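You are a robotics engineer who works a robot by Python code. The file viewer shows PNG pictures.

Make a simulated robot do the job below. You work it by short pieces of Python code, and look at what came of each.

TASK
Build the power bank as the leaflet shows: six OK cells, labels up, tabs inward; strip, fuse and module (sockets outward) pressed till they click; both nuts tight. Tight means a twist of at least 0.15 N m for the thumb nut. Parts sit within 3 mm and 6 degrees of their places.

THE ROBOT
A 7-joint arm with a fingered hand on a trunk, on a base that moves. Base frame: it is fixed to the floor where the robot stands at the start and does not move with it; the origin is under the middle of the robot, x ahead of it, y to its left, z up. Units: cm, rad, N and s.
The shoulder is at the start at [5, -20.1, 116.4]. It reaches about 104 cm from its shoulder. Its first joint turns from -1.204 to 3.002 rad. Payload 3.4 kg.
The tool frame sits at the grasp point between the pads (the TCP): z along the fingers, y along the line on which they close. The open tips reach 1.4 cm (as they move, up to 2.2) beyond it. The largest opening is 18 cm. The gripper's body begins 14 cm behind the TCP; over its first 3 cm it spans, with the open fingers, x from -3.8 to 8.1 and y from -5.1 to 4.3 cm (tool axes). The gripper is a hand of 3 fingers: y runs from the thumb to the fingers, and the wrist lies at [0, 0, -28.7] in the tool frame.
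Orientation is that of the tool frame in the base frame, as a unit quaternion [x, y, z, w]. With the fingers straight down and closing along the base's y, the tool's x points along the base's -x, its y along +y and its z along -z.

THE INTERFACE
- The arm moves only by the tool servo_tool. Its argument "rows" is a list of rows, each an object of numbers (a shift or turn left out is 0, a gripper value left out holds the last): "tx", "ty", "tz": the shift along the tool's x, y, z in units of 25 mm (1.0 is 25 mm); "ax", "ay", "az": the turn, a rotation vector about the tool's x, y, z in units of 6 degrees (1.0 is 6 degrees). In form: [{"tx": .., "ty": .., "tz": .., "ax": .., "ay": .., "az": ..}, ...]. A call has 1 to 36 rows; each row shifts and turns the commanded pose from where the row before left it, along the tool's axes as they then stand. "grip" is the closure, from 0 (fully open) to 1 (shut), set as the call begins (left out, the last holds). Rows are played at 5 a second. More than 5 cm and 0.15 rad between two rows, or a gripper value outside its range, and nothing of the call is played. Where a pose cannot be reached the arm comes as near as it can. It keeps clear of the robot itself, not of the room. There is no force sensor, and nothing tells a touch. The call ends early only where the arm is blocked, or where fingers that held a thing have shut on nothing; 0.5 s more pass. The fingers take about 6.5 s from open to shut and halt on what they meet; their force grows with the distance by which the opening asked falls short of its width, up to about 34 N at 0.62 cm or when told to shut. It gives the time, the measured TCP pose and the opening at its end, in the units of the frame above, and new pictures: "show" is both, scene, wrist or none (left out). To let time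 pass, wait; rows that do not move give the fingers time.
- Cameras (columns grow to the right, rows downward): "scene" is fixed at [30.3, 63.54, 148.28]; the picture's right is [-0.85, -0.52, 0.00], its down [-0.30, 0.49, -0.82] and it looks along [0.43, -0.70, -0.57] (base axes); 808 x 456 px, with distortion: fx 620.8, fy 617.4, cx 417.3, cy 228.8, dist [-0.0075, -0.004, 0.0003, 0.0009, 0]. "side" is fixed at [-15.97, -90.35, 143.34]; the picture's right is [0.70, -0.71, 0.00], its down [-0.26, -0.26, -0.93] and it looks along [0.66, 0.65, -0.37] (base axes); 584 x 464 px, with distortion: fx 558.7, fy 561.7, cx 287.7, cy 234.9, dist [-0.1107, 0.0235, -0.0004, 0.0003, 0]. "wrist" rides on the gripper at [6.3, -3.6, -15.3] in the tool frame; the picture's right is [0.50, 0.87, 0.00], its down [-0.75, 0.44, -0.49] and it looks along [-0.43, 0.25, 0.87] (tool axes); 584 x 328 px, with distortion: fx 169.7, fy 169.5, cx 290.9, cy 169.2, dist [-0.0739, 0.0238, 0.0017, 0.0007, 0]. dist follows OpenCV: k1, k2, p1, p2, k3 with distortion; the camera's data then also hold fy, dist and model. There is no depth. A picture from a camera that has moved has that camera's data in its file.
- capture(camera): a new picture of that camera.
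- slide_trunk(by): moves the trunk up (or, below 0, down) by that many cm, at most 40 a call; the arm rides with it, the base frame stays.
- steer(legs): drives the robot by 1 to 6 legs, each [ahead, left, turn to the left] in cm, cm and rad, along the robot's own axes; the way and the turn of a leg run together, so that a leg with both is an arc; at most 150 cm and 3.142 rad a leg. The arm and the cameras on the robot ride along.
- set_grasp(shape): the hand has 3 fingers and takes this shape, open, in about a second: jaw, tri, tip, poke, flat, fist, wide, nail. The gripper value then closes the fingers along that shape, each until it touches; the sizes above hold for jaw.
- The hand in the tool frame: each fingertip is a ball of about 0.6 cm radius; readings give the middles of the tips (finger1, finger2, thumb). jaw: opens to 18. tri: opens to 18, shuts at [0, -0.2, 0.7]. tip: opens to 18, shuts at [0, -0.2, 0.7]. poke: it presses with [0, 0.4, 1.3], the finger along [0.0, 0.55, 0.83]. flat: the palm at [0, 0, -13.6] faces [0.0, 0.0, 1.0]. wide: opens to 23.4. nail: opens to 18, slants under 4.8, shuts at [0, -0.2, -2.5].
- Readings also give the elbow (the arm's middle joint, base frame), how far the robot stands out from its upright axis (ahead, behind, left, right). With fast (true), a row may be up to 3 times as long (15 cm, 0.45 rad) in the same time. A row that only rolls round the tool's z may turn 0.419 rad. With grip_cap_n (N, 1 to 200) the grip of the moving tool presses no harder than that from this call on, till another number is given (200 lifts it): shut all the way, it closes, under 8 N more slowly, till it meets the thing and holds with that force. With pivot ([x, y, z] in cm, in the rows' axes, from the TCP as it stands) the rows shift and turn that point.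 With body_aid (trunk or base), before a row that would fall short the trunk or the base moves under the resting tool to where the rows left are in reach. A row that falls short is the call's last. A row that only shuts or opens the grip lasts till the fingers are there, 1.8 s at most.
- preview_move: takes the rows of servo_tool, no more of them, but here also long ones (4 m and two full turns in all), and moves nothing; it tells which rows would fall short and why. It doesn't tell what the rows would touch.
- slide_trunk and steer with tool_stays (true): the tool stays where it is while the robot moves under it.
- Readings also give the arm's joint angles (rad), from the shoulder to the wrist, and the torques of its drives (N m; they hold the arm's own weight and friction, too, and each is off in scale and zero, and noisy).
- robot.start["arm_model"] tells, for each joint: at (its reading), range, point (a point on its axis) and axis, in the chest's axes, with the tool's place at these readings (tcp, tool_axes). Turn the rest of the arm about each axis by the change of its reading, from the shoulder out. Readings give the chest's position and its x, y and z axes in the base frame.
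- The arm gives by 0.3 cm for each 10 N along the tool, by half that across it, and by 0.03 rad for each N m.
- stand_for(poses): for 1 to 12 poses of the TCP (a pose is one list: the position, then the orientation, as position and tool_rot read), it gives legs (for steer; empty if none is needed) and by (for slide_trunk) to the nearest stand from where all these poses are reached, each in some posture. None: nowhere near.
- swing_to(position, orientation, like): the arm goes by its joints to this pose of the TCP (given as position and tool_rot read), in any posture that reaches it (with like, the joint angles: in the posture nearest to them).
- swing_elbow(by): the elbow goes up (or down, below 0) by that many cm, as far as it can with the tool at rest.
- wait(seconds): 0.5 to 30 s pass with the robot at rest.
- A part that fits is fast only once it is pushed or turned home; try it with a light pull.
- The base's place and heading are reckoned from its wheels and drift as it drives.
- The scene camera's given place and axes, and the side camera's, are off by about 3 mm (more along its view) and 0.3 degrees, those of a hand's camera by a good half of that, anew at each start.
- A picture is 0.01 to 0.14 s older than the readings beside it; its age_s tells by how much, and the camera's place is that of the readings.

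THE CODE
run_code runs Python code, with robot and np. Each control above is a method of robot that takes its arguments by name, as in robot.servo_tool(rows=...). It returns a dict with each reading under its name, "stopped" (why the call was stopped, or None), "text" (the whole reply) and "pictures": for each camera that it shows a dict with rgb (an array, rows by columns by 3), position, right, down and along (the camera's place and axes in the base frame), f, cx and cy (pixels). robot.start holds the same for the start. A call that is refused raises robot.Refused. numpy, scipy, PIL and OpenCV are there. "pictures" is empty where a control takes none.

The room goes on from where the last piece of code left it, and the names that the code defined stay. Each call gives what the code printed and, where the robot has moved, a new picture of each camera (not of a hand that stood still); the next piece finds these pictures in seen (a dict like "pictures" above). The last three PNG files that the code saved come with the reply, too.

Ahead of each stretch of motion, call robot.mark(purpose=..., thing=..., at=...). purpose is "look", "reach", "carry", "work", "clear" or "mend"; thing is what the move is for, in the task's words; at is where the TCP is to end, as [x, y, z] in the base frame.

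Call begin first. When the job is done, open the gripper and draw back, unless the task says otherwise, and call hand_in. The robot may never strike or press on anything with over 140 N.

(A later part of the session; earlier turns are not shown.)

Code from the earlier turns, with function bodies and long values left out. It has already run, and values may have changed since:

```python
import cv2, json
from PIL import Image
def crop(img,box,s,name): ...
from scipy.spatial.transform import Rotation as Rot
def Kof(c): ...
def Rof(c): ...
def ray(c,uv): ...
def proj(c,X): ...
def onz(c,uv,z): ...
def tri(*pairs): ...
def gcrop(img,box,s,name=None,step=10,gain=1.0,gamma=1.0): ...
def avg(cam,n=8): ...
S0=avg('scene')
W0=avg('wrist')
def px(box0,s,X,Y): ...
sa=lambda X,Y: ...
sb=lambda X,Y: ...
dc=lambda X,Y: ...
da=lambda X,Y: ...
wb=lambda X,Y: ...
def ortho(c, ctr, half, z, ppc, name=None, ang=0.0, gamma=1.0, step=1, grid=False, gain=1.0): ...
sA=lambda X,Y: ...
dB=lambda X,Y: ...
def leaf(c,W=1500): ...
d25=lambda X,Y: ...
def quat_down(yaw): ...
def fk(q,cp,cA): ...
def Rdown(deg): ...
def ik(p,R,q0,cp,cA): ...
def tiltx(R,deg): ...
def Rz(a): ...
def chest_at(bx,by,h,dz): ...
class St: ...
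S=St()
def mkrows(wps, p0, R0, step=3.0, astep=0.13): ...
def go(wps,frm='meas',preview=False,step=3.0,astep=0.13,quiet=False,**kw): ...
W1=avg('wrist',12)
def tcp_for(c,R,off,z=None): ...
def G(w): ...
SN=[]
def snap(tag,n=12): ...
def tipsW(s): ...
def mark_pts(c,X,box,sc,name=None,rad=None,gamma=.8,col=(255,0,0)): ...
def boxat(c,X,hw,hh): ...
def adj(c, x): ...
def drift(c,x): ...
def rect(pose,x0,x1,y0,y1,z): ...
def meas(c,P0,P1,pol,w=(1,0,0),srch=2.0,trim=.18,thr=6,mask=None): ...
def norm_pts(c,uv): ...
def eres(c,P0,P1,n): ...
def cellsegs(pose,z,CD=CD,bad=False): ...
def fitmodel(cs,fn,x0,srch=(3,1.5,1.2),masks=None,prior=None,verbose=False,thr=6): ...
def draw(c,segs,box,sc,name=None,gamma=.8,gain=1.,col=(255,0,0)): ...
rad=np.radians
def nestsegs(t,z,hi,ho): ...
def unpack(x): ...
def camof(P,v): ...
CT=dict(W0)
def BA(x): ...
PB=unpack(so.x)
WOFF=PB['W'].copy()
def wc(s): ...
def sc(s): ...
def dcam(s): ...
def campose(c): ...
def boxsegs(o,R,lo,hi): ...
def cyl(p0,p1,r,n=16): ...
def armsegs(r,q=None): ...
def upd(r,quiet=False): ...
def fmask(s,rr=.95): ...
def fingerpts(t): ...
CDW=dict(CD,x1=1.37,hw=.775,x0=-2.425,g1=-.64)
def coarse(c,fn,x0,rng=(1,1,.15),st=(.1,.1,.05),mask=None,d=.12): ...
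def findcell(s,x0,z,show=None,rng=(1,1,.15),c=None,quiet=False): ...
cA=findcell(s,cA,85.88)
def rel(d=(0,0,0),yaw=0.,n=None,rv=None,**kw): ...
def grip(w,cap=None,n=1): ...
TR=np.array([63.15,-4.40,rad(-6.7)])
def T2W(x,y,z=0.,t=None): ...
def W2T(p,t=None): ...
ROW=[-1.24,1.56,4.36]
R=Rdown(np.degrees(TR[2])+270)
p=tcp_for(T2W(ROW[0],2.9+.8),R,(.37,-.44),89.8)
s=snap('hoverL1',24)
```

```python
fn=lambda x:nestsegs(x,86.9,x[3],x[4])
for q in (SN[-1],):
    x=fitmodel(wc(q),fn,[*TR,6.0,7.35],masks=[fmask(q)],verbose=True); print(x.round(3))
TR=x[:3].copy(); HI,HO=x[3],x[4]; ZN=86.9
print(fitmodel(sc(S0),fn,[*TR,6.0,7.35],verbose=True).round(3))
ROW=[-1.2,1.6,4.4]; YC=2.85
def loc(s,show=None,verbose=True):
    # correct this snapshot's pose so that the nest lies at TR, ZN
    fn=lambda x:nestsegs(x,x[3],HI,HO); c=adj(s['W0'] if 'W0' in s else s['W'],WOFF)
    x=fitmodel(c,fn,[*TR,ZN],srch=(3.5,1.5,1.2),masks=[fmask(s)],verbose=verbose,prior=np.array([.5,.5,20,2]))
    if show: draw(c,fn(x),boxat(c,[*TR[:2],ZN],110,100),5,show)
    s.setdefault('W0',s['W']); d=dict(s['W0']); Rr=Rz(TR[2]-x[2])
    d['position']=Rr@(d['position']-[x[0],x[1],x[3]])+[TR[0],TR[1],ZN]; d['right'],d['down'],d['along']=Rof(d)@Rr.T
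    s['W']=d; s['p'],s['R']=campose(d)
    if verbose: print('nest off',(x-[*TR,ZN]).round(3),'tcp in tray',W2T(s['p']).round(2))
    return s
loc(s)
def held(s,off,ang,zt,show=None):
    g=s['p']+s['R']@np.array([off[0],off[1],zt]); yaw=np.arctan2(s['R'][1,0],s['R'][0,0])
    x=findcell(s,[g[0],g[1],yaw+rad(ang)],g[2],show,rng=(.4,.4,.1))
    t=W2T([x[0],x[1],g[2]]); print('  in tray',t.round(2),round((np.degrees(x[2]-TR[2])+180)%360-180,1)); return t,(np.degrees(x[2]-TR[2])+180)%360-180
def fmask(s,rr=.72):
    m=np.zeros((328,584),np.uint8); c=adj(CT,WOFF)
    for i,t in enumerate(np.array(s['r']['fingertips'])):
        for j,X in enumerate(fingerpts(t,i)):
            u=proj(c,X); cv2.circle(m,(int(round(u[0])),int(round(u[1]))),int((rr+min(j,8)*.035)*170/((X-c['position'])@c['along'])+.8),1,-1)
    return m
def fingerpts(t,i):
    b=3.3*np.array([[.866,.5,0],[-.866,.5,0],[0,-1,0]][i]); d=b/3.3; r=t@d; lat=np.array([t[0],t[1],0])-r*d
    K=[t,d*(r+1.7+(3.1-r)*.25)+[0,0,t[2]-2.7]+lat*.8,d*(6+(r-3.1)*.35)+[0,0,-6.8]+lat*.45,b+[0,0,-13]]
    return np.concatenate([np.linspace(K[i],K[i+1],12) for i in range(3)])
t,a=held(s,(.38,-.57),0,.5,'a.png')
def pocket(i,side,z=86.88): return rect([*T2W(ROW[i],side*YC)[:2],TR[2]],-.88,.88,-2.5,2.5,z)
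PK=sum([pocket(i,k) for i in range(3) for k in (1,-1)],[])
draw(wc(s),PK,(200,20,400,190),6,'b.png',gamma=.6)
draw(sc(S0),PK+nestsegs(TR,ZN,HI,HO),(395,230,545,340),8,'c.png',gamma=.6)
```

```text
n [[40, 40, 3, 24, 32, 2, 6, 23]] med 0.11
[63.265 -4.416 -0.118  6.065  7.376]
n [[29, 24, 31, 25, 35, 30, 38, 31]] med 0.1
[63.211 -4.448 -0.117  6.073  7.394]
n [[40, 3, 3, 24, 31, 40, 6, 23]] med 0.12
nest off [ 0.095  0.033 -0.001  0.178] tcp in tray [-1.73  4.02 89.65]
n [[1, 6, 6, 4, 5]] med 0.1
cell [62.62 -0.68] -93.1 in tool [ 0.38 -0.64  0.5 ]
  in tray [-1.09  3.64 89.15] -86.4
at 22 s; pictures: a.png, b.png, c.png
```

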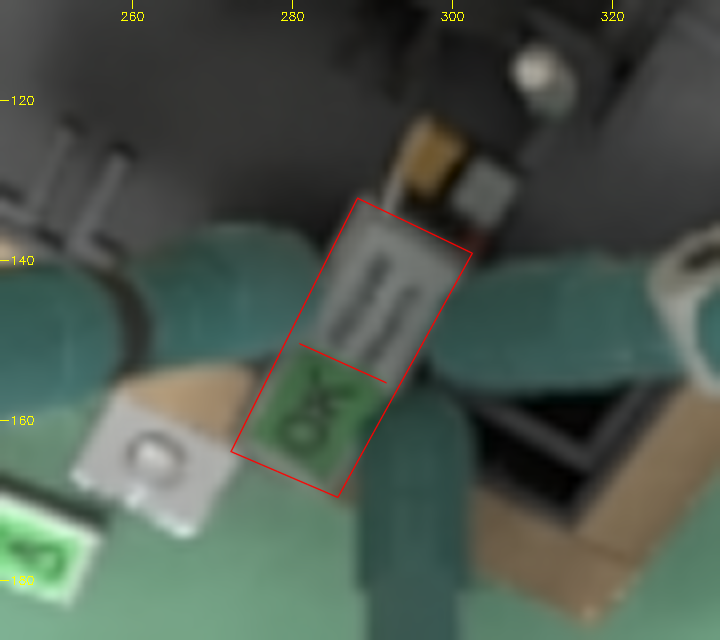

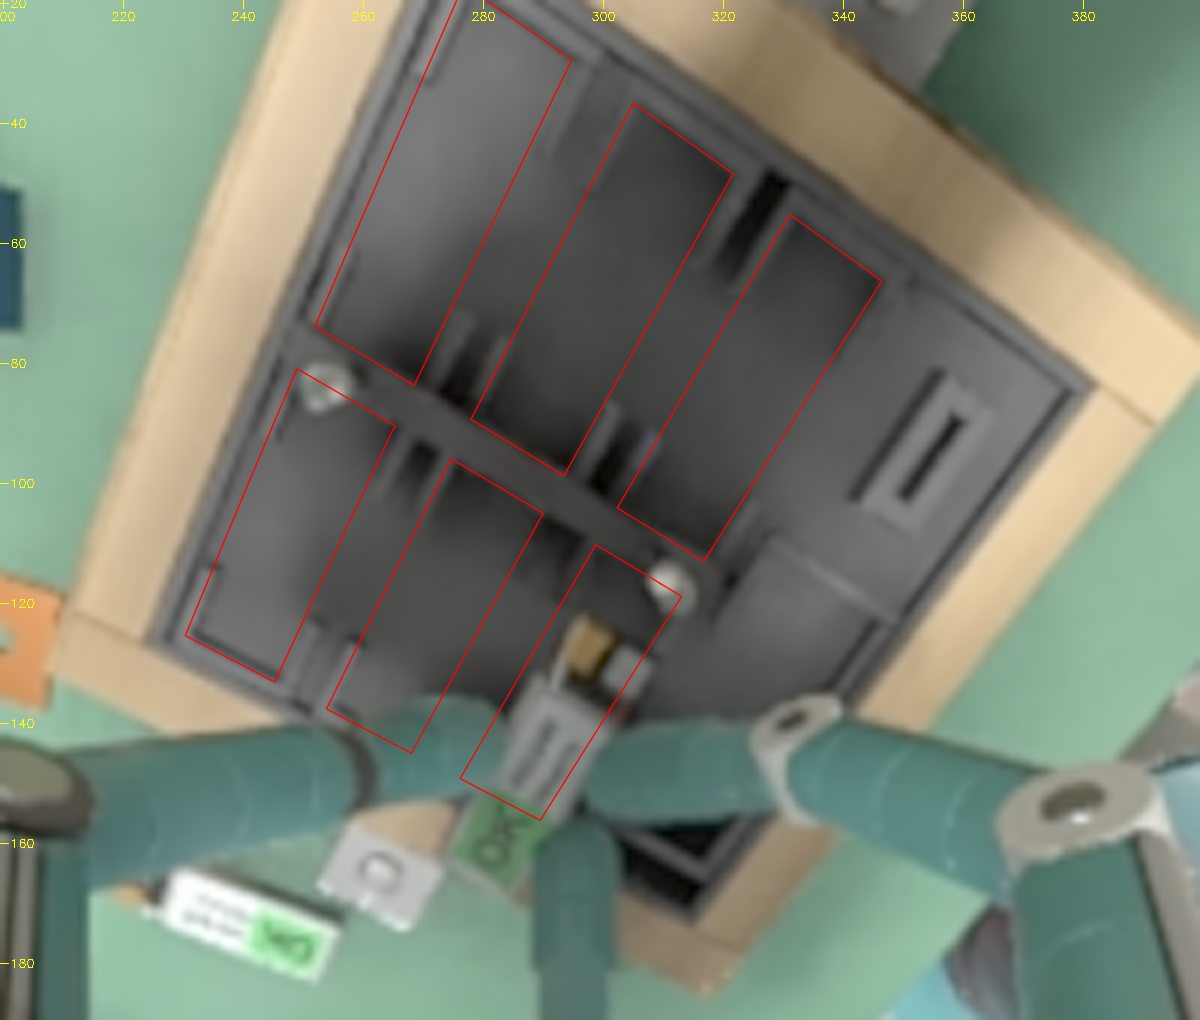

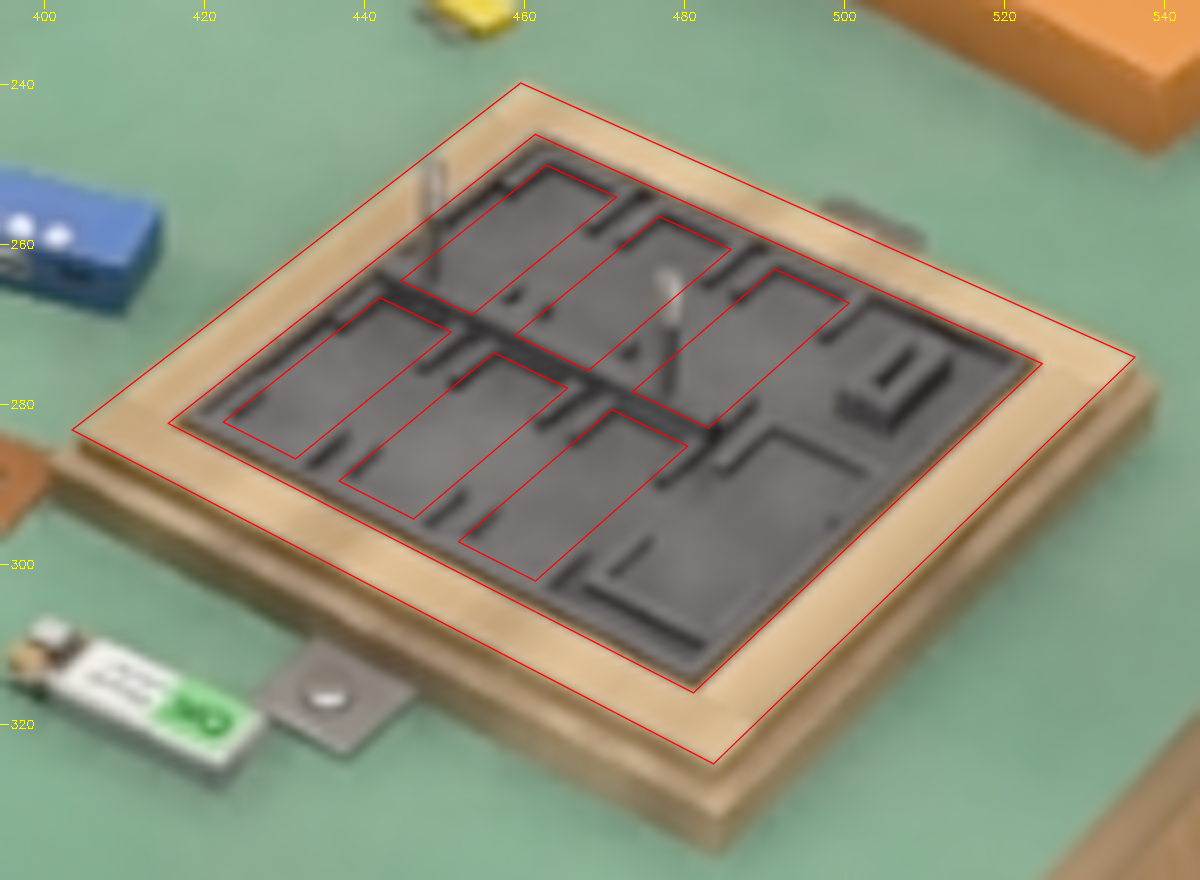

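```python
s['W']=s['W0']; s['p'],s['R']=campose(s['W'])
def insegs(t,z,hx,hy): return [(a,b,-1,(1,0,0)) for a,b in rect(t,-hx,hx,-hy,hy,z)]
def split(sg,n=3):
    o=[]
    for a,b,p,w in sg:
        for i in range(n): o.append((a+(b-a)*(i-.15)/n,a+(b-a)*(i+1.15)/n,p,w))
    return o
fn=lambda x:split(insegs(x,86.9,x[3],x[4]))
x=fitmodel(wc(s),fn,[*TR,6.0,6.0],masks=[fmask(s)],verbose=True); print(x.round(3))
for c in (sc(S0),drift(adj(W1,WOFF),PB['dr']),drift(adj(W0,WOFF),PB['dr'])): print(fitmodel(c,fn,[*TR,6.0,6.0]).round(3))
TR=x[:3].copy(); HX,HY=x[3:5]
ortho(wc(s),TR,6.5,86.85,80,'a.png',ang=TR[2],gamma=.8,gain=1.8,grid=True,step=.5)
g=s['p']+s['R']@np.array([.38,-.57,.5])
a=ortho(wc(s),g,(3,2),g[2],100,ang=rad(263),grid=True,step=.5,gamma=.7)
q=SN[-2]; g=q['p']+q['R']@np.array([.38,-.57,.5])
b=ortho(wc(q),g,(3,2),g[2],100,ang=rad(286.6),grid=True,step=.5,gamma=.7)
Image.fromarray(np.hstack([a,b])).save('b.png')
```

```text
n [[22, 25, 28, 29, 24, 20, 9, 5, 8, 8, 14, 24]] med 0.11
[63.267 -4.421 -0.118  6.062  6.058]
[63.208 -4.496 -0.118  6.052  6.12 ]
[63.229 -4.379 -0.116  6.009  6.022]
[63.172 -4.394 -0.119  5.998  6.004]
at 22 s; pictures: a.png, b.png
```

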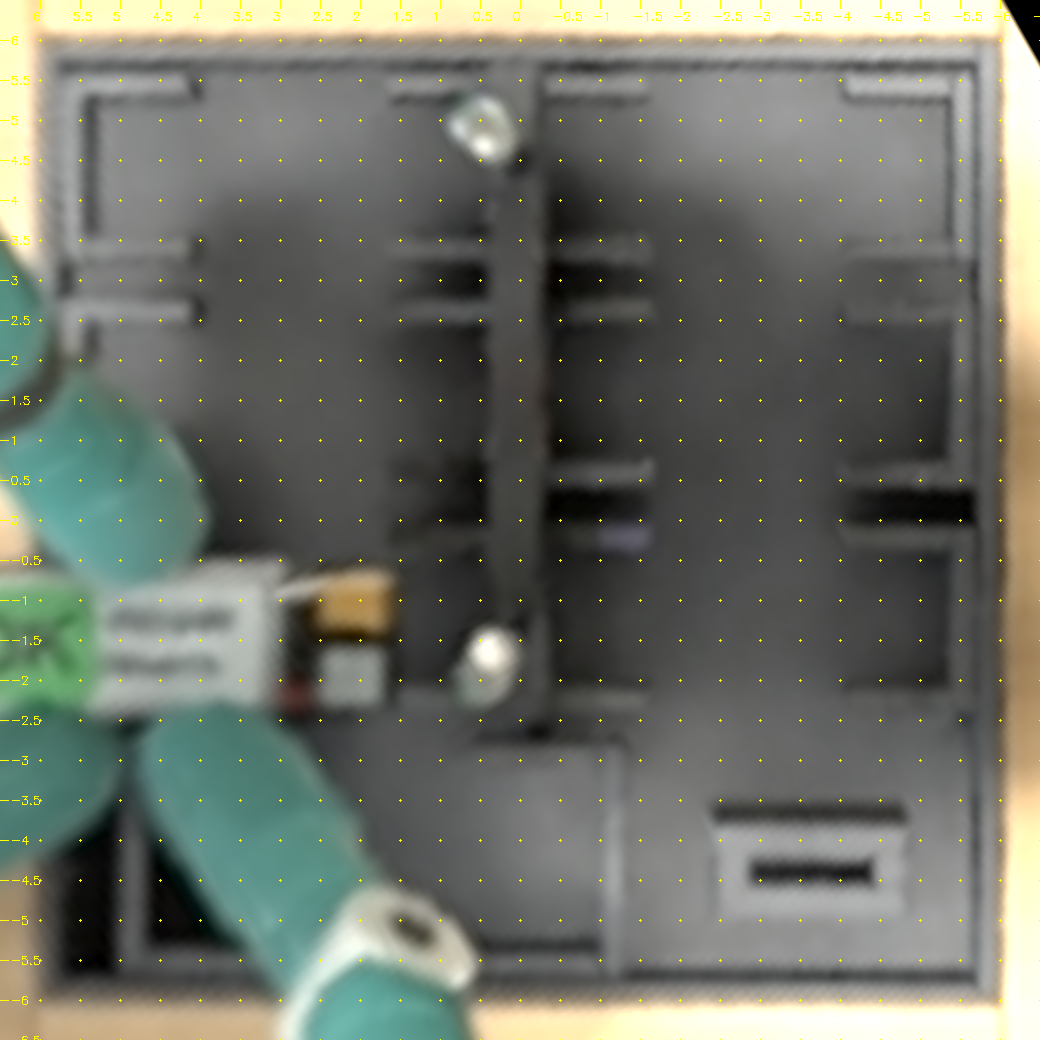

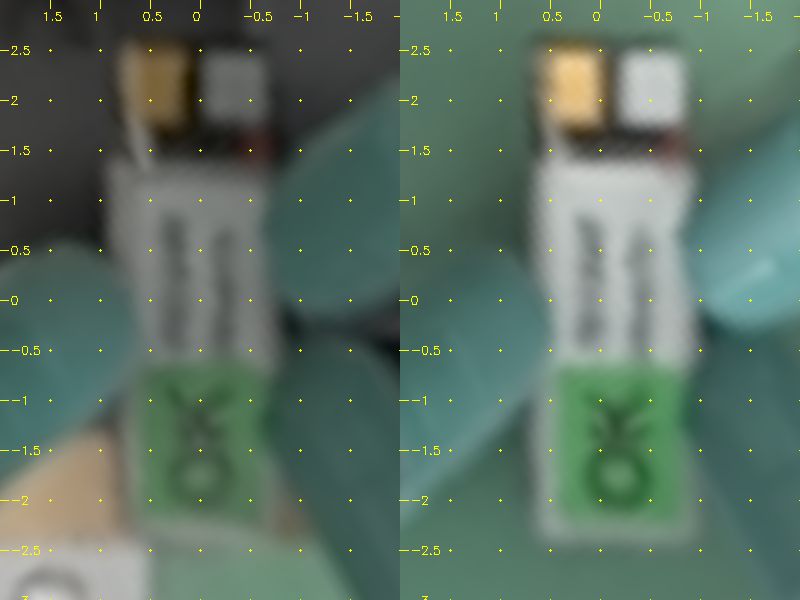

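```python
from scipy.ndimage import gaussian_filter
HX=HY=6.05
def loc(s,verbose=True):
    s.setdefault('W0',s['W']); c=adj(s['W0'],WOFF); fn=lambda x:split(insegs(x,x[3],HX,HY))
    x=fitmodel(c,fn,[*TR,ZN],srch=(3.5,1.5,1.2),masks=[fmask(s,.9)],verbose=False,prior=np.array([.5,.5,20,2]))
    d=dict(s['W0']); Rr=Rz(TR[2]-x[2])
    d['position']=Rr@(d['position']-[x[0],x[1],x[3]])+[TR[0],TR[1],ZN]; d['right'],d['down'],d['along']=Rof(d)@Rr.T
    s['W']=d; s['p'],s['R']=campose(d)
    if verbose: print('nest off',(x-[*TR,ZN]).round(3),'tcp in tray',W2T(s['p']).round(2))
    return s
def sample(c,X,mask=None):
    uv=proj(c,X).astype(np.float32); im=cv2.remap(c['rgb'].astype(np.float32),uv[...,0],uv[...,1],cv2.INTER_CUBIC)
    return im,(np.ones(uv.shape[:2],bool) if mask is None else cv2.remap(mask,uv[...,0],uv[...,1],0)==0)
gx,gy=np.meshgrid(np.arange(-2.3,2.41,.05),np.arange(-.7,.71,.05),indexing='ij'); CG=np.stack([gx,gy,np.where(gx>1.6,.16,0)],-1)
q=[k for k in SN if k['tag']=='atA2'][0]
lab=lambda x:[(a,b,-1,(.5,0,.5)) for a,b in rect(x,-2.2,-.64,-x[3],x[3],85.88)]+cellsegs(x,85.88,dict(CDW,hw=x[4]))[:2]
xt=fitmodel(wc(q),lab,[57.6,23.39,rad(-73.3),.6,.76],srch=(1,.8),verbose=True); print(xt.round(3),np.degrees(xt[2]))
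CTPL=sample(wc(q),CG@Rz(xt[2]).T+[xt[0],xt[1],85.88])[0]
def tmatch(c,G_,TPL,x0,z,mask=None):
    _,m=sample(c,G_@Rz(x0[2]).T+[x0[0],x0[1],z],mask); u=G_[...,0][m]; v=G_[...,1][m]
    kn=np.linspace(u.min(),u.max(),5); B=np.stack([np.maximum(0,1-np.abs(u-k)/(kn[1]-kn[0])) for k in kn],1)
    A=[np.c_[B*TPL[m][:,[j]],np.ones(len(u)),(u>1.6)*(v>0)*TPL[m][:,j],(u>1.6)*(v<0)*TPL[m][:,j]] for j in range(3)]; Pi=[np.linalg.pinv(a) for a in A]
    def f(x):
        I=sample(c,G_@Rz(x[2]).T+[x[0],x[1],z])[0][m]
        return np.concatenate([I[:,j]-A[j]@(Pi[j]@I[:,j]) for j in range(3)])/I.std()
    x=np.array(x0,float)
    for it in range(12):
        r=f(x); J=np.stack([(f(x+e)-f(x-e))/(2*e.sum()) for e in np.diag([.03,.03,.015])],1); w=1/np.sqrt(1+(r/.3)**2)
        x=x-np.linalg.lstsq(J*w[:,None],r*w,rcond=None)[0]
    return x,f(x).std()
def held(s,off,ang,zt,show=None):
    g=s['p']+s['R']@np.array([off[0],off[1],zt]); yaw=np.arctan2(s['R'][1,0],s['R'][0,0])
    x=findcell(s,[g[0],g[1],yaw+rad(ang)],g[2],None,rng=(.4,.4,.1),quiet=True)
    x,e=tmatch(wc(s),CG,CTPL,x,g[2],fmask(s))
    if show: draw(wc(s),cellsegs(x,g[2],CDW)+PK,boxat(wc(s),g,55,50),8,show,gamma=.65)
    t=W2T([x[0],x[1],g[2]]); a=(np.degrees(x[2]-TR[2])+180)%360-180
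    print('  in tool',(s['R'].T@(np.r_[x[:2],g[2]]-s['p'])).round(2),'in tray',t.round(2),round(a,1),'res',round(e,2)); return t,a
loc(s); t,a=held(s,(.38,-.57),0,.5)
YC=2.89
def toward(t,a,tgt,atgt,**kw):
    d=Rz(TR[2])@(np.array(tgt,float)-t); da=(atgt-a+180)%360-180
    print('move',d.round(2),round(da,1)); return d,da
def level(R,da=0.): return Rdown(np.degrees(np.arctan2(R[1,0],R[0,0]))+da)
d,da=toward(t,a,(ROW[0],YC,87.95),-90)
go([(S.p+d,level(S.R,da),.6)])
s=loc(snap('preL1',16)); t,a=held(s,(.38,-.57),0,.5,'a.png')
```

```text
n [[5, 4, 5, 2, 14, 6]] med 0.08
[57.634 23.391 -1.254  0.579  0.803] -71.85338749480051
nest off [ 0.004 -0.001 -0.     0.034] tcp in tray [-1.64  4.07 89.79]
  in tool [ 0.35 -0.62  0.5 ] in tray [-1.02  3.72 89.3 ] -88.2 res 0.34
move [-0.28 -0.8  -1.35] -1.8
t 22.9 p [61.82 -0.96 88.46] read-p [-0.04 -0.02  0.07] fk-p [-0.52  0.18  0.43] yaw 261.4 z [-0.004  0.001 -1.   ] w 1.94 stopped None
   tips [[0.77, 0.61, 0.5], [-0.72, 0.57, 0.52], [0.08, -1.8, 0.68]] 
   q [-0.777, 1.119, 1.131, 2.262, -1.67, 1.906, 1.164] tau [2.7, 11.46, 7.95, 1.78, 0.62, -0.09, 0.0]
    {"joints allow a turn about the tool's z of": [1.745, -4.014]}
   rows 3 err [-0.03  0.03 -0.02] [0.07 0.24 0.28]
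nest off [ 0.044  0.061  0.    -0.015] tcp in tray [-1.89  3.2  88.47]
  in tool [ 0.34 -0.62  0.5 ] in tray [-1.28  2.84 87.97] -89.6 res 0.43
at 23 s; pictures: scene, wrist, side, a.png
```

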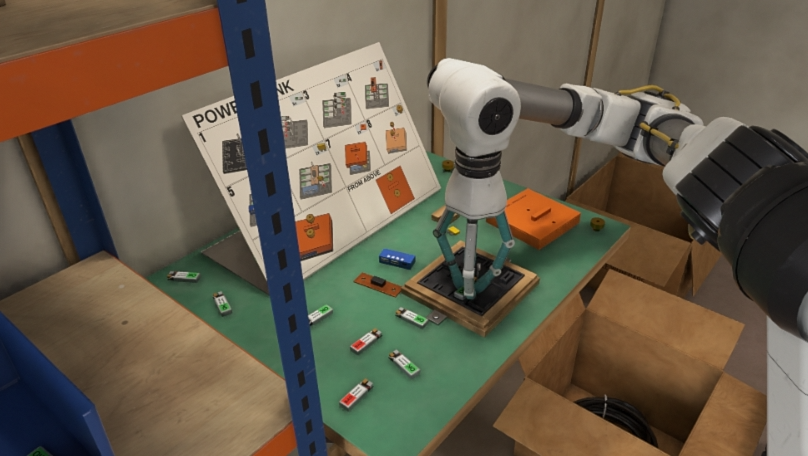

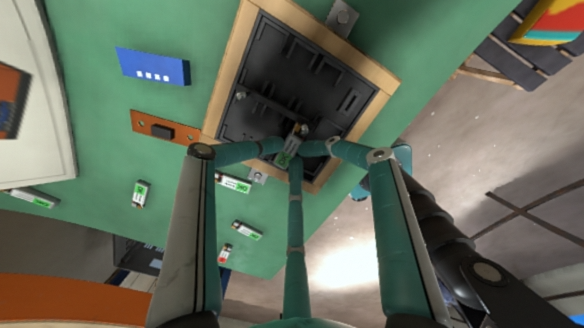

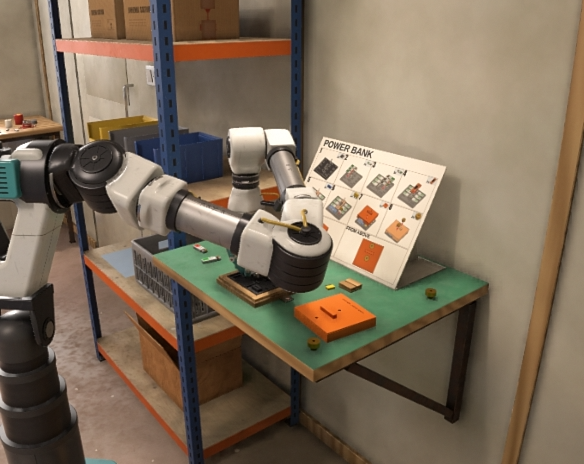

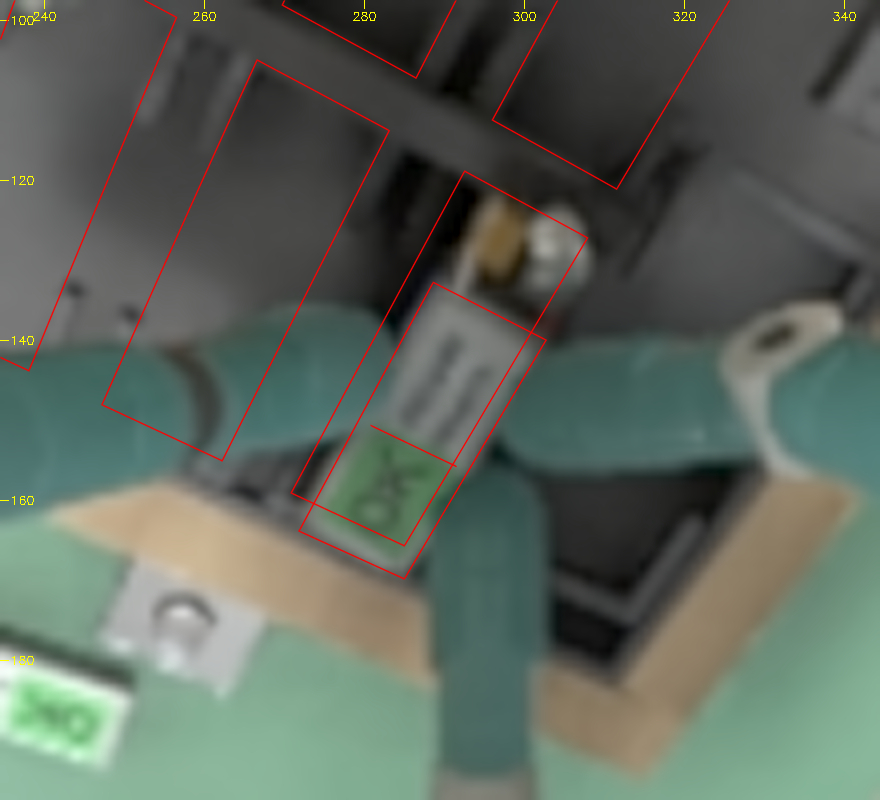

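```python
xt=fitmodel(wc(q),lab,[57.6,23.39,rad(-73.3),.6,.76],srch=(1,.8),prior=np.array([.05,.05,500,.05,.05])); print(xt.round(3),np.degrees(xt[2]))
xt[2]=rad(-73.2)
CTPL=sample(wc(q),CG@Rz(xt[2]).T+[xt[0],xt[1],85.88])[0]
t,a=held(s,(.38,-.57),0,.5)
d,da=toward(t,a,(ROW[0],YC,87.38),-90)
go([(S.p+d*[1,1,.3],Rz(rad(da))@S.R),(S.p+d,None,.25)])
s=loc(snap('inL1',16)); t,a=held(s,(.38,-.57),0,.5,'a.png')
def sview(s,name='c.png',segs=[],box=(395,220,545,340)): draw(sc(s),segs,box,7,name,gamma=.65)
sview(s)
```

```text
[57.601 23.377 -1.279  0.579  0.773] -73.29842660187161
  in tool [ 0.34 -0.59  0.5 ] in tray [-1.31  2.84 87.97] -90.7 res 0.43
move [ 0.11  0.03 -0.59] 0.7
t 23.9 p [61.9  -0.87 88.02] read-p [0.05 0.08 0.03] fk-p [-0.48  0.17  0.39] yaw 262.0 z [-0.005  0.002 -1.   ] w 1.98 stopped None
   tips [[0.73, 0.72, 0.52], [-0.4, 0.64, 0.46], [0.08, -1.8, 0.68]] 
   q [-0.778, 1.117, 1.117, 2.257, -1.679, 1.894, 1.15] tau [1.5, 9.91, 5.91, 1.78, 0.79, 0.21, -0.04]
    {"joints allow a turn about the tool's z of": [1.745, -4.014]}
   rows 3 err [-0.03  0.05  0.15] [ 0.06  0.06 -0.15]
nest off [-0.022  0.073  0.002  0.011] tcp in tray [-1.74  3.3  88.01]
  in tool [ 0.35 -0.57  0.5 ] in tray [-1.18  2.93 87.51] -90.2 res 0.37
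at 24 s; pictures: scene, wrist, side, a.png, c.png
```

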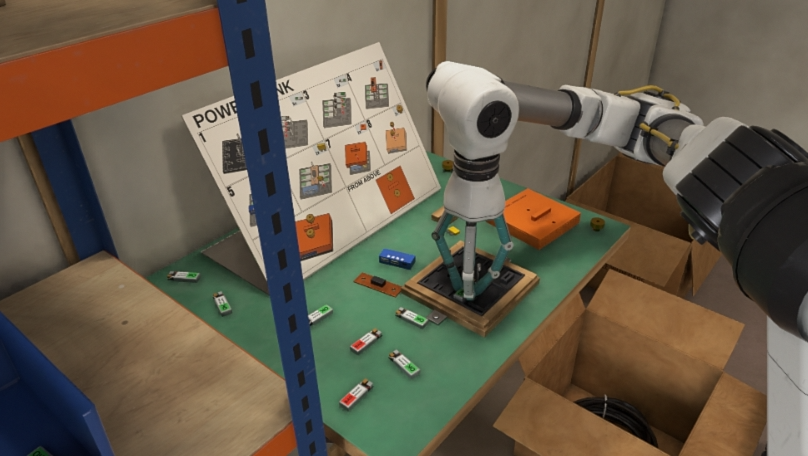

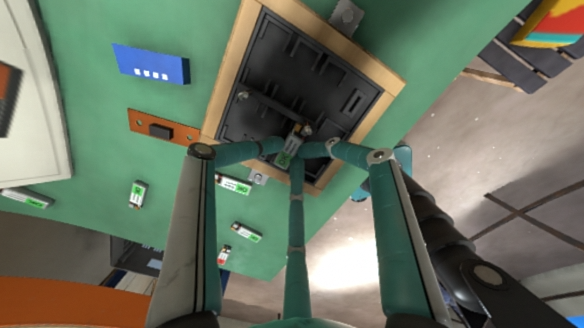

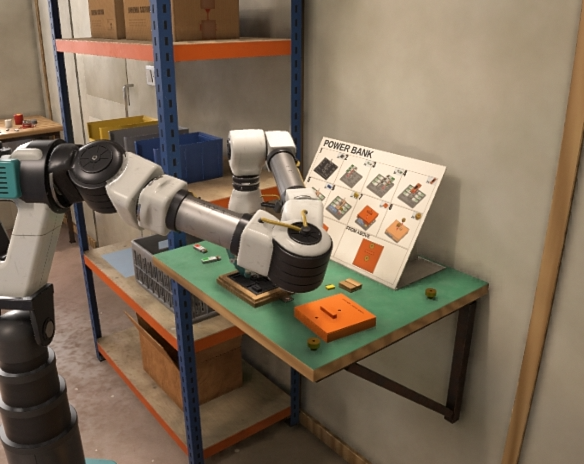

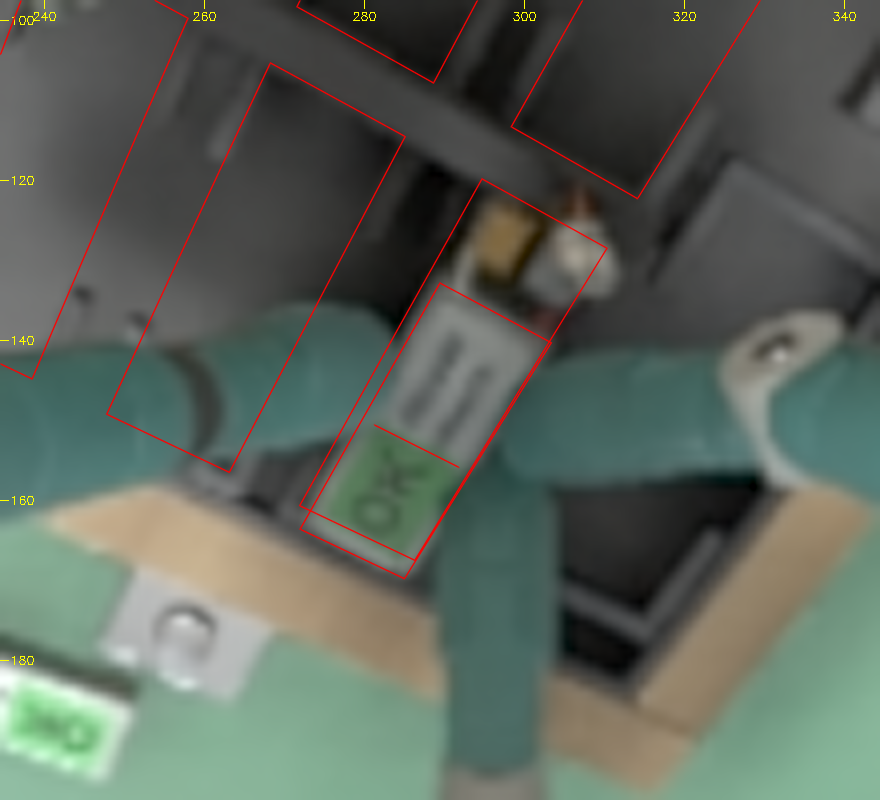

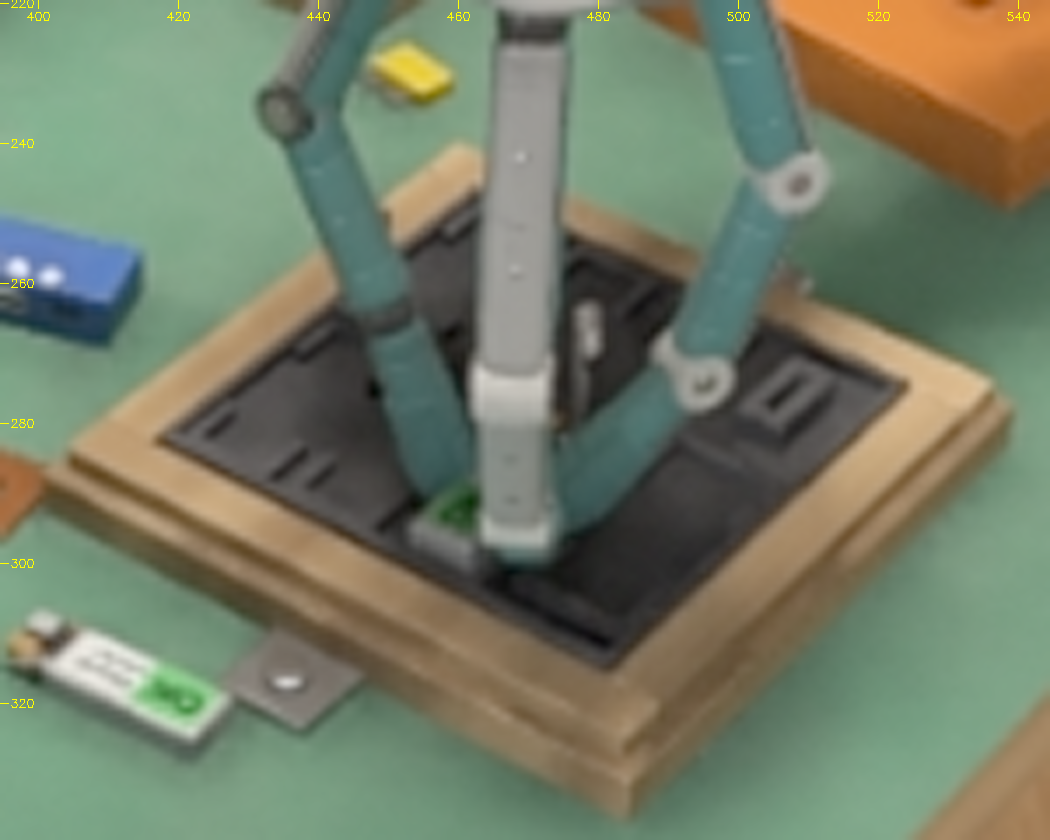

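```python
robot.mark(purpose='clear',thing='first OK cell',at=[float(v) for v in S.p+[0,0,3]])
p=S.p.copy()
go([(p+[0,0,.1],None),(p+[0,0,.15],None),(p+[0,0,.2],None),(p+[0,0,.4],None),(p+[0,0,1.2],None),(p+[0,.4,3.0],None)],grip=G(2.8))
s=loc(snap('afterL1',16))
def seated(s,i,side,z=87.45,show=None):
    x0=[*T2W(ROW[i],side*YC)[:2],TR[2]-side*np.pi/2]
    x,e=tmatch(wc(s),CG,CTPL,findcell(s,x0,z,None,rng=(.4,.4,.1),quiet=True),z,fmask(s))
    x2=findcell(s,x0,z,None,rng=(.4,.4,.1),quiet=True,c=sc(s))
    print('pocket',i,side,'wrist',W2T([*x[:2],z]).round(2),round(np.degrees(x[2]-x0[2]),1),round(e,2),'scene',W2T([*x2[:2],z]).round(2),round(np.degrees(x2[2]-x0[2]),1))
seated(s,0,1)
ortho(wc(s),TR,6.5,87.45,60,'a.png',ang=TR[2],gamma=.7,gain=1.3,grid=True)
sview(s)
```

```text
t 26.3 p [61.96 -0.72 90.87] read-p [-0.09  0.11  0.14] fk-p [-0.46  0.35  0.41] yaw 262.0 z [-0.006  0.001 -1.   ] w 2.77 stopped None
   tips [[1.65, 1.02, 0.68], [-1.66, 0.98, 0.72], [0.03, -2.02, 0.81]] 
   q [-0.745, 1.159, 1.161, 2.25, -1.618, 1.951, 1.185] tau [3.71, 12.13, 7.73, 1.06, 0.55, -0.18, -0.02]
    {"joints allow a turn about the tool's z of": [1.745, -4.014]}
   rows 6 err [ 0.06 -0.25 -0.14] [-0.06  0.06 -0.02]
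nest off [-0.003 -0.095  0.001  0.001] tcp in tray [-1.74  3.62 90.87]
pocket 0 1 wrist [-1.21  2.88 87.45] -0.7 0.22 scene [-1.35  3.11 87.45] -3.9
at 26 s; pictures: scene, wrist, side, a.png, c.png
```

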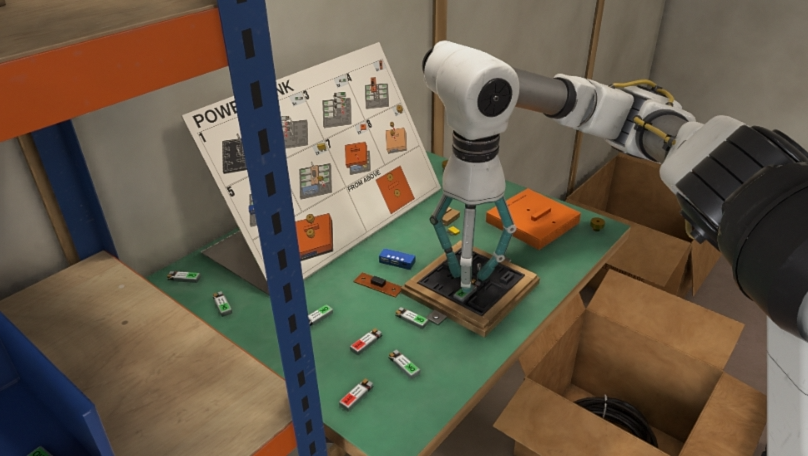

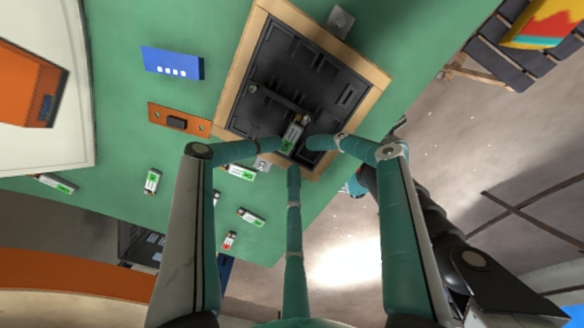

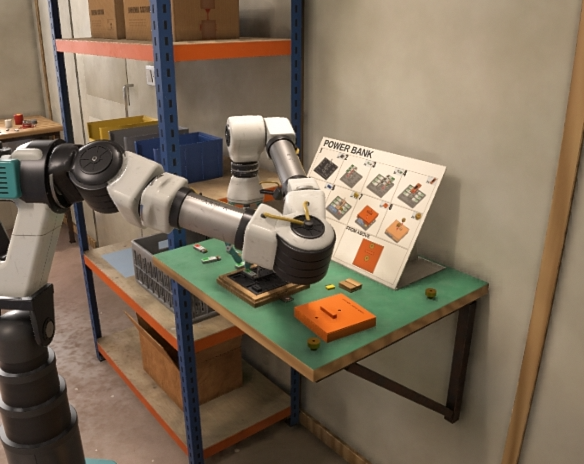

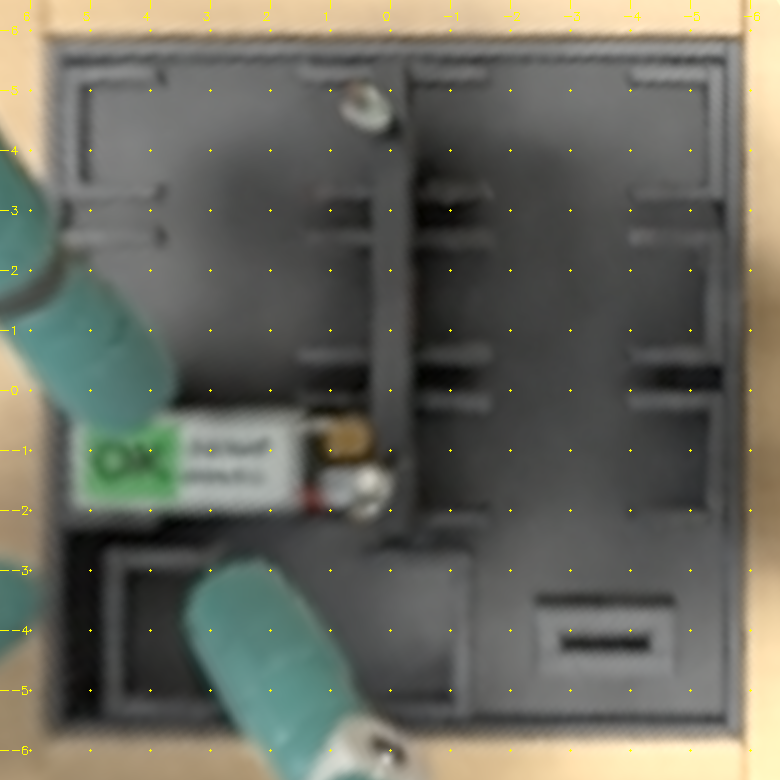

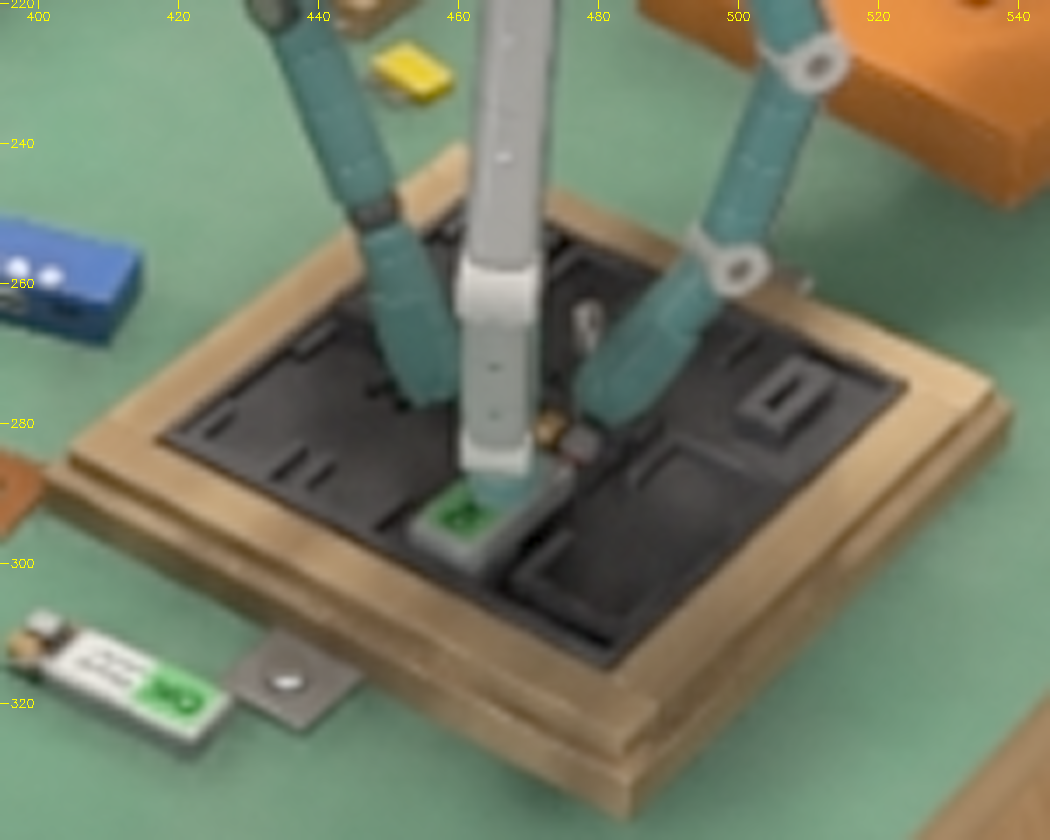

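```python
def yawof(R): return np.degrees(np.arctan2(R[1,0],R[0,0]))
def spline(pts,Rs,n=None,step=3.0,astep=.14,turn=None,a0=0.,a1=1.):
    # rounded path from the present pose through the control points (Bezier-like B-spline), turning on the way
    from scipy.interpolate import BSpline
    P=np.array([S.p]+[np.array(p,float) for p in pts]); k=min(2,len(P)-1)
    t=np.r_[[0]*k,np.linspace(0,1,len(P)-k+1),[1]*k]; C=BSpline(t,P,k)(np.linspace(0,1,400))
    L=np.r_[0,np.cumsum(np.linalg.norm(np.diff(C,axis=0),axis=1))]
    R0=S.R
    if turn is None: turn=(yawof(Rs)-yawof(R0)+180)%360-180
    rest=Rot.from_matrix((Rz(rad(turn))@R0).T@Rs).as_rotvec(); A=np.hypot(rad(turn),np.linalg.norm(rest))
    if n is None: n=int(np.ceil(max(L[-1]/step*1.25,A/astep/(a1-a0),2)))
    out=[]
    for i in range(1,n+1):
        u=i/n; e=.5*u+.5*(3*u*u-2*u**3); a=np.clip((u-a0)/(a1-a0),0,1)
        out.append((np.array([np.interp(e*L[-1],L,C[:,j]) for j in range(3)]),Rz(rad(turn)*a)@R0@Rot.from_rotvec(rest*a).as_matrix(),4.9))
    return out
def fly(pts,Rs,n=None,step=3.0,turn=None,a0=0.,a1=1.,**kw): return go(spline(pts,Rs,n,step,turn=turn,a0=a0,a1=a1),astep=.149,**kw)
cB=findcell(s,PB['cells']['B'],85.88,c=sc(s))
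cB=np.array([63.02,14.92,rad(-17.5)])
R=Rdown(np.degrees(cB[2])+90); p=tcp_for(cB,R,(0,1.40),87.9)
robot.mark(purpose='reach',thing='second OK cell',at=[float(p[0]),float(p[1]),86.4])
fly([S.p+[0,5,1],p+[0,0,3.5],p],R,turn=(yawof(R)-yawof(S.R))%360,a0=.08,grip=G(3.5))
s=snap('hoverB'); cB=findcell(s,cB,85.88,'a.png'); print(tmatch(wc(s),CG,CTPL,cB,85.88,fmask(s)))
```

```text
n [[10, 3, 10, 4, 3]] med 0.18
cell [63.09 14.89] -17.0 in tool [-15.52   1.03   5.  ]
t 31.5 p [61.53 15.3  88.13] read-p [-0.02  0.28 -0.02] fk-p [-0.3   0.43  0.38] yaw 72.5 z [ 0.007  0.001 -1.   ] w 3.38 stopped None
   tips [[2.1, 1.28, 0.69], [-2.0, 1.21, 0.76], [-0.04, -2.26, 0.86]] 
   q [-0.855, 1.749, 0.923, 2.199, -1.522, 1.48, -1.34] tau [12.69, 8.27, 8.25, 0.49, 0.58, -0.26, -0.08]
    {"joints allow a turn about the tool's z of": [4.363, -1.571]}
   rows 24 err [-0.15 -0.04  0.23] [ 0.09 -0.41  0.03]
n [[9, 5, 7, 2, 4]] med 0.19
cell [63.12 14.72] -21.4 in tool [-0.09  1.68  2.26]
(array([63.20032209, 14.81758367, -0.29042675]), np.float64(0.23333594748576908))
at 32 s; pictures: scene, wrist, side, a.png
```

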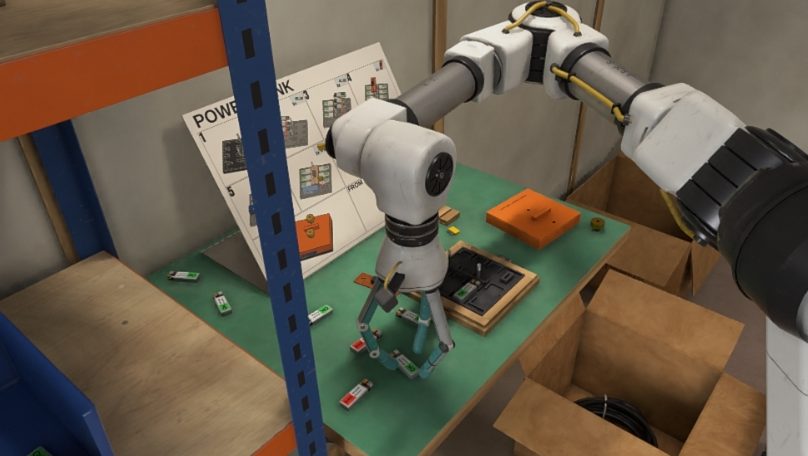

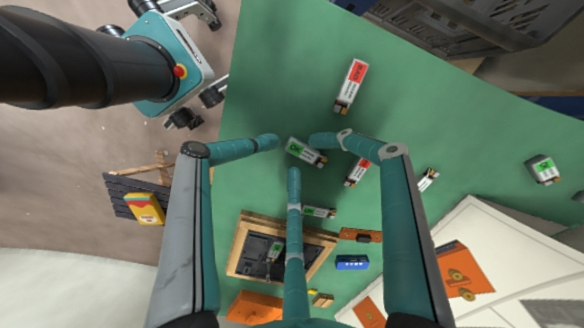

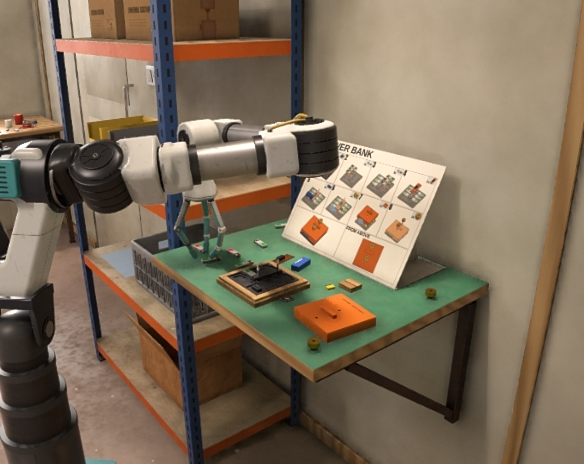

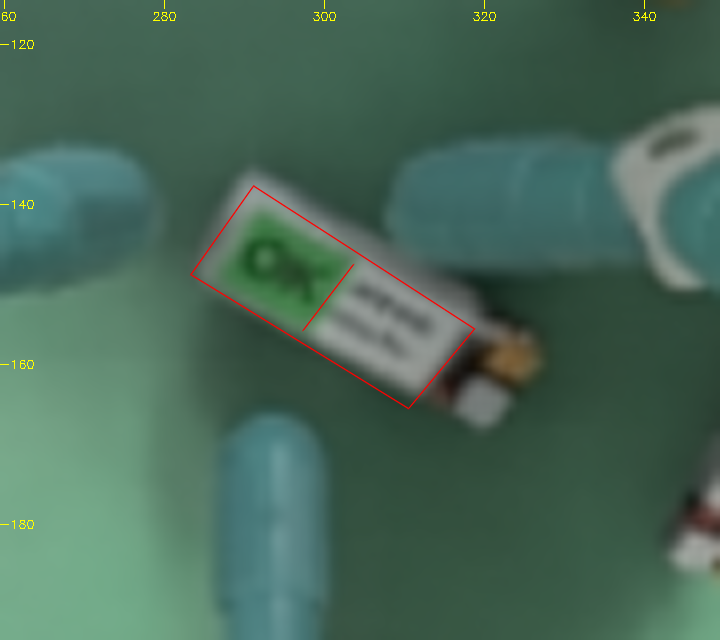

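```python
def cellpose(s,x0,z=85.88,rng=(1,1,.15)):
    x,e=tmatch(wc(s),CG,CTPL,findcell(s,x0,z,quiet=True,rng=rng),z,fmask(s))
    print('cell',x[:2].round(2),round(np.degrees(x[2]),1),'in tool',(s['R'].T@(np.r_[x[:2],z]-s['p'])).round(2),'res',round(e,2)); return x
cB=cellpose(s,cB)
R=Rdown(73); p=tcp_for(cB,R,(0.02,1.42),86.42)
go([(p+[0,0,.9],R),(p,R,.5)])
s=snap('atB'); cB=cellpose(s,cB)
```

```text
cell [63.2  14.82] -16.6 in tool [0.03 1.72 2.26] res 0.23
t 32.4 p [61.85 15.49 86.38] read-p [ 0.01  0.14 -0.  ] fk-p [-0.31  0.15  0.38] yaw 73.0 z [-0.006  0.004 -1.   ] w 3.43 stopped None
   tips [[2.1, 1.28, 0.69], [-2.0, 1.21, 0.76], [-0.04, -2.26, 0.86]] 
   q [-0.88, 1.747, 0.895, 2.18, -1.539, 1.44, -1.37] tau [11.48, 8.28, 7.96, 0.15, 0.55, -0.24, -0.05]
    {"joints allow a turn about the tool's z of": [4.363, -1.571]}
   rows 3 err [ 0.01  0.28 -0.04] [0.22 0.34 0.01]
cell [63.17 15.07] -17.1 in tool [-0.02  1.39  0.49] res 0.25
at 32 s; pictures: scene, wrist, side
```

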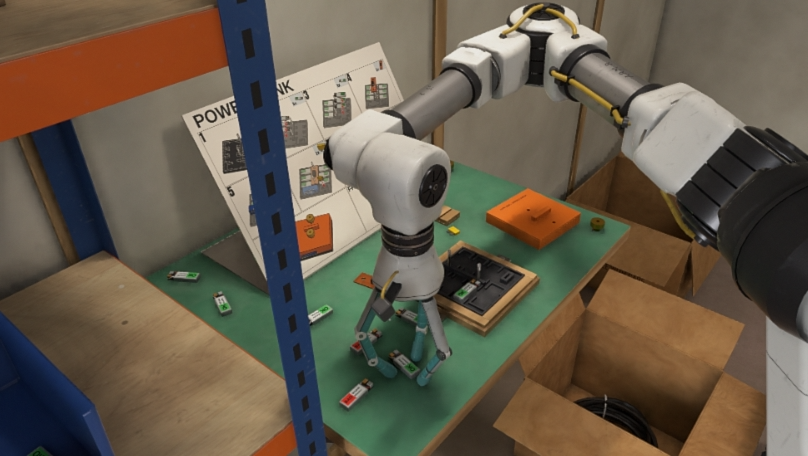

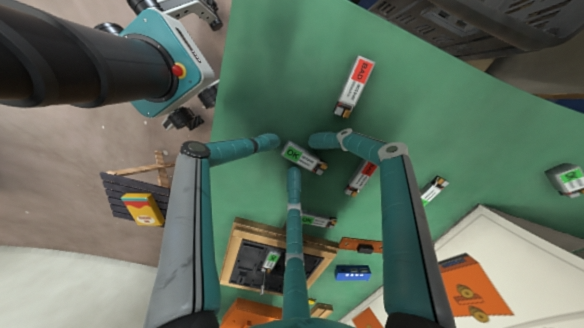

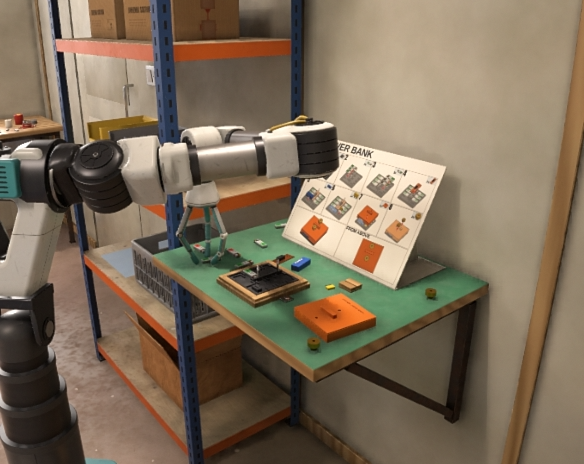

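```python
grip(0.6,8)
s=snap('gripB'); cB=cellpose(s,cB)
draw(wc(s),cellsegs(cB,85.88,CDW),(250,115,340,195),8,'a.png')
mark_pts(sc(s),tipsW(s),boxat(s['S'],s['p'],50,40),8,'b.png',.62)
```

```text
t 33.8 p [61.87 15.31 86.35] read-p [0.05 0.21 0.15] fk-p [-0.29  0.28  0.39] yaw 72.9 z [-0.005  0.004 -1.   ] w 1.52 stopped None
   tips [[1.16, 0.49, 0.54], [-1.13, 0.75, 0.69], [0.0, -0.87, 0.57]] 
   q [-0.88, 1.745, 0.895, 2.18, -1.541, 1.44, -1.37] tau [11.92, 8.72, 8.35, 0.65, 0.62, -0.28, 0.01]
    {"joints allow a turn about the tool's z of": [4.363, -1.571]}
cell [63.82 14.78] -16.6 in tool [0.06 2.02 0.46] res 0.26
at 34 s; pictures: scene, wrist, side, a.png, b.png
```

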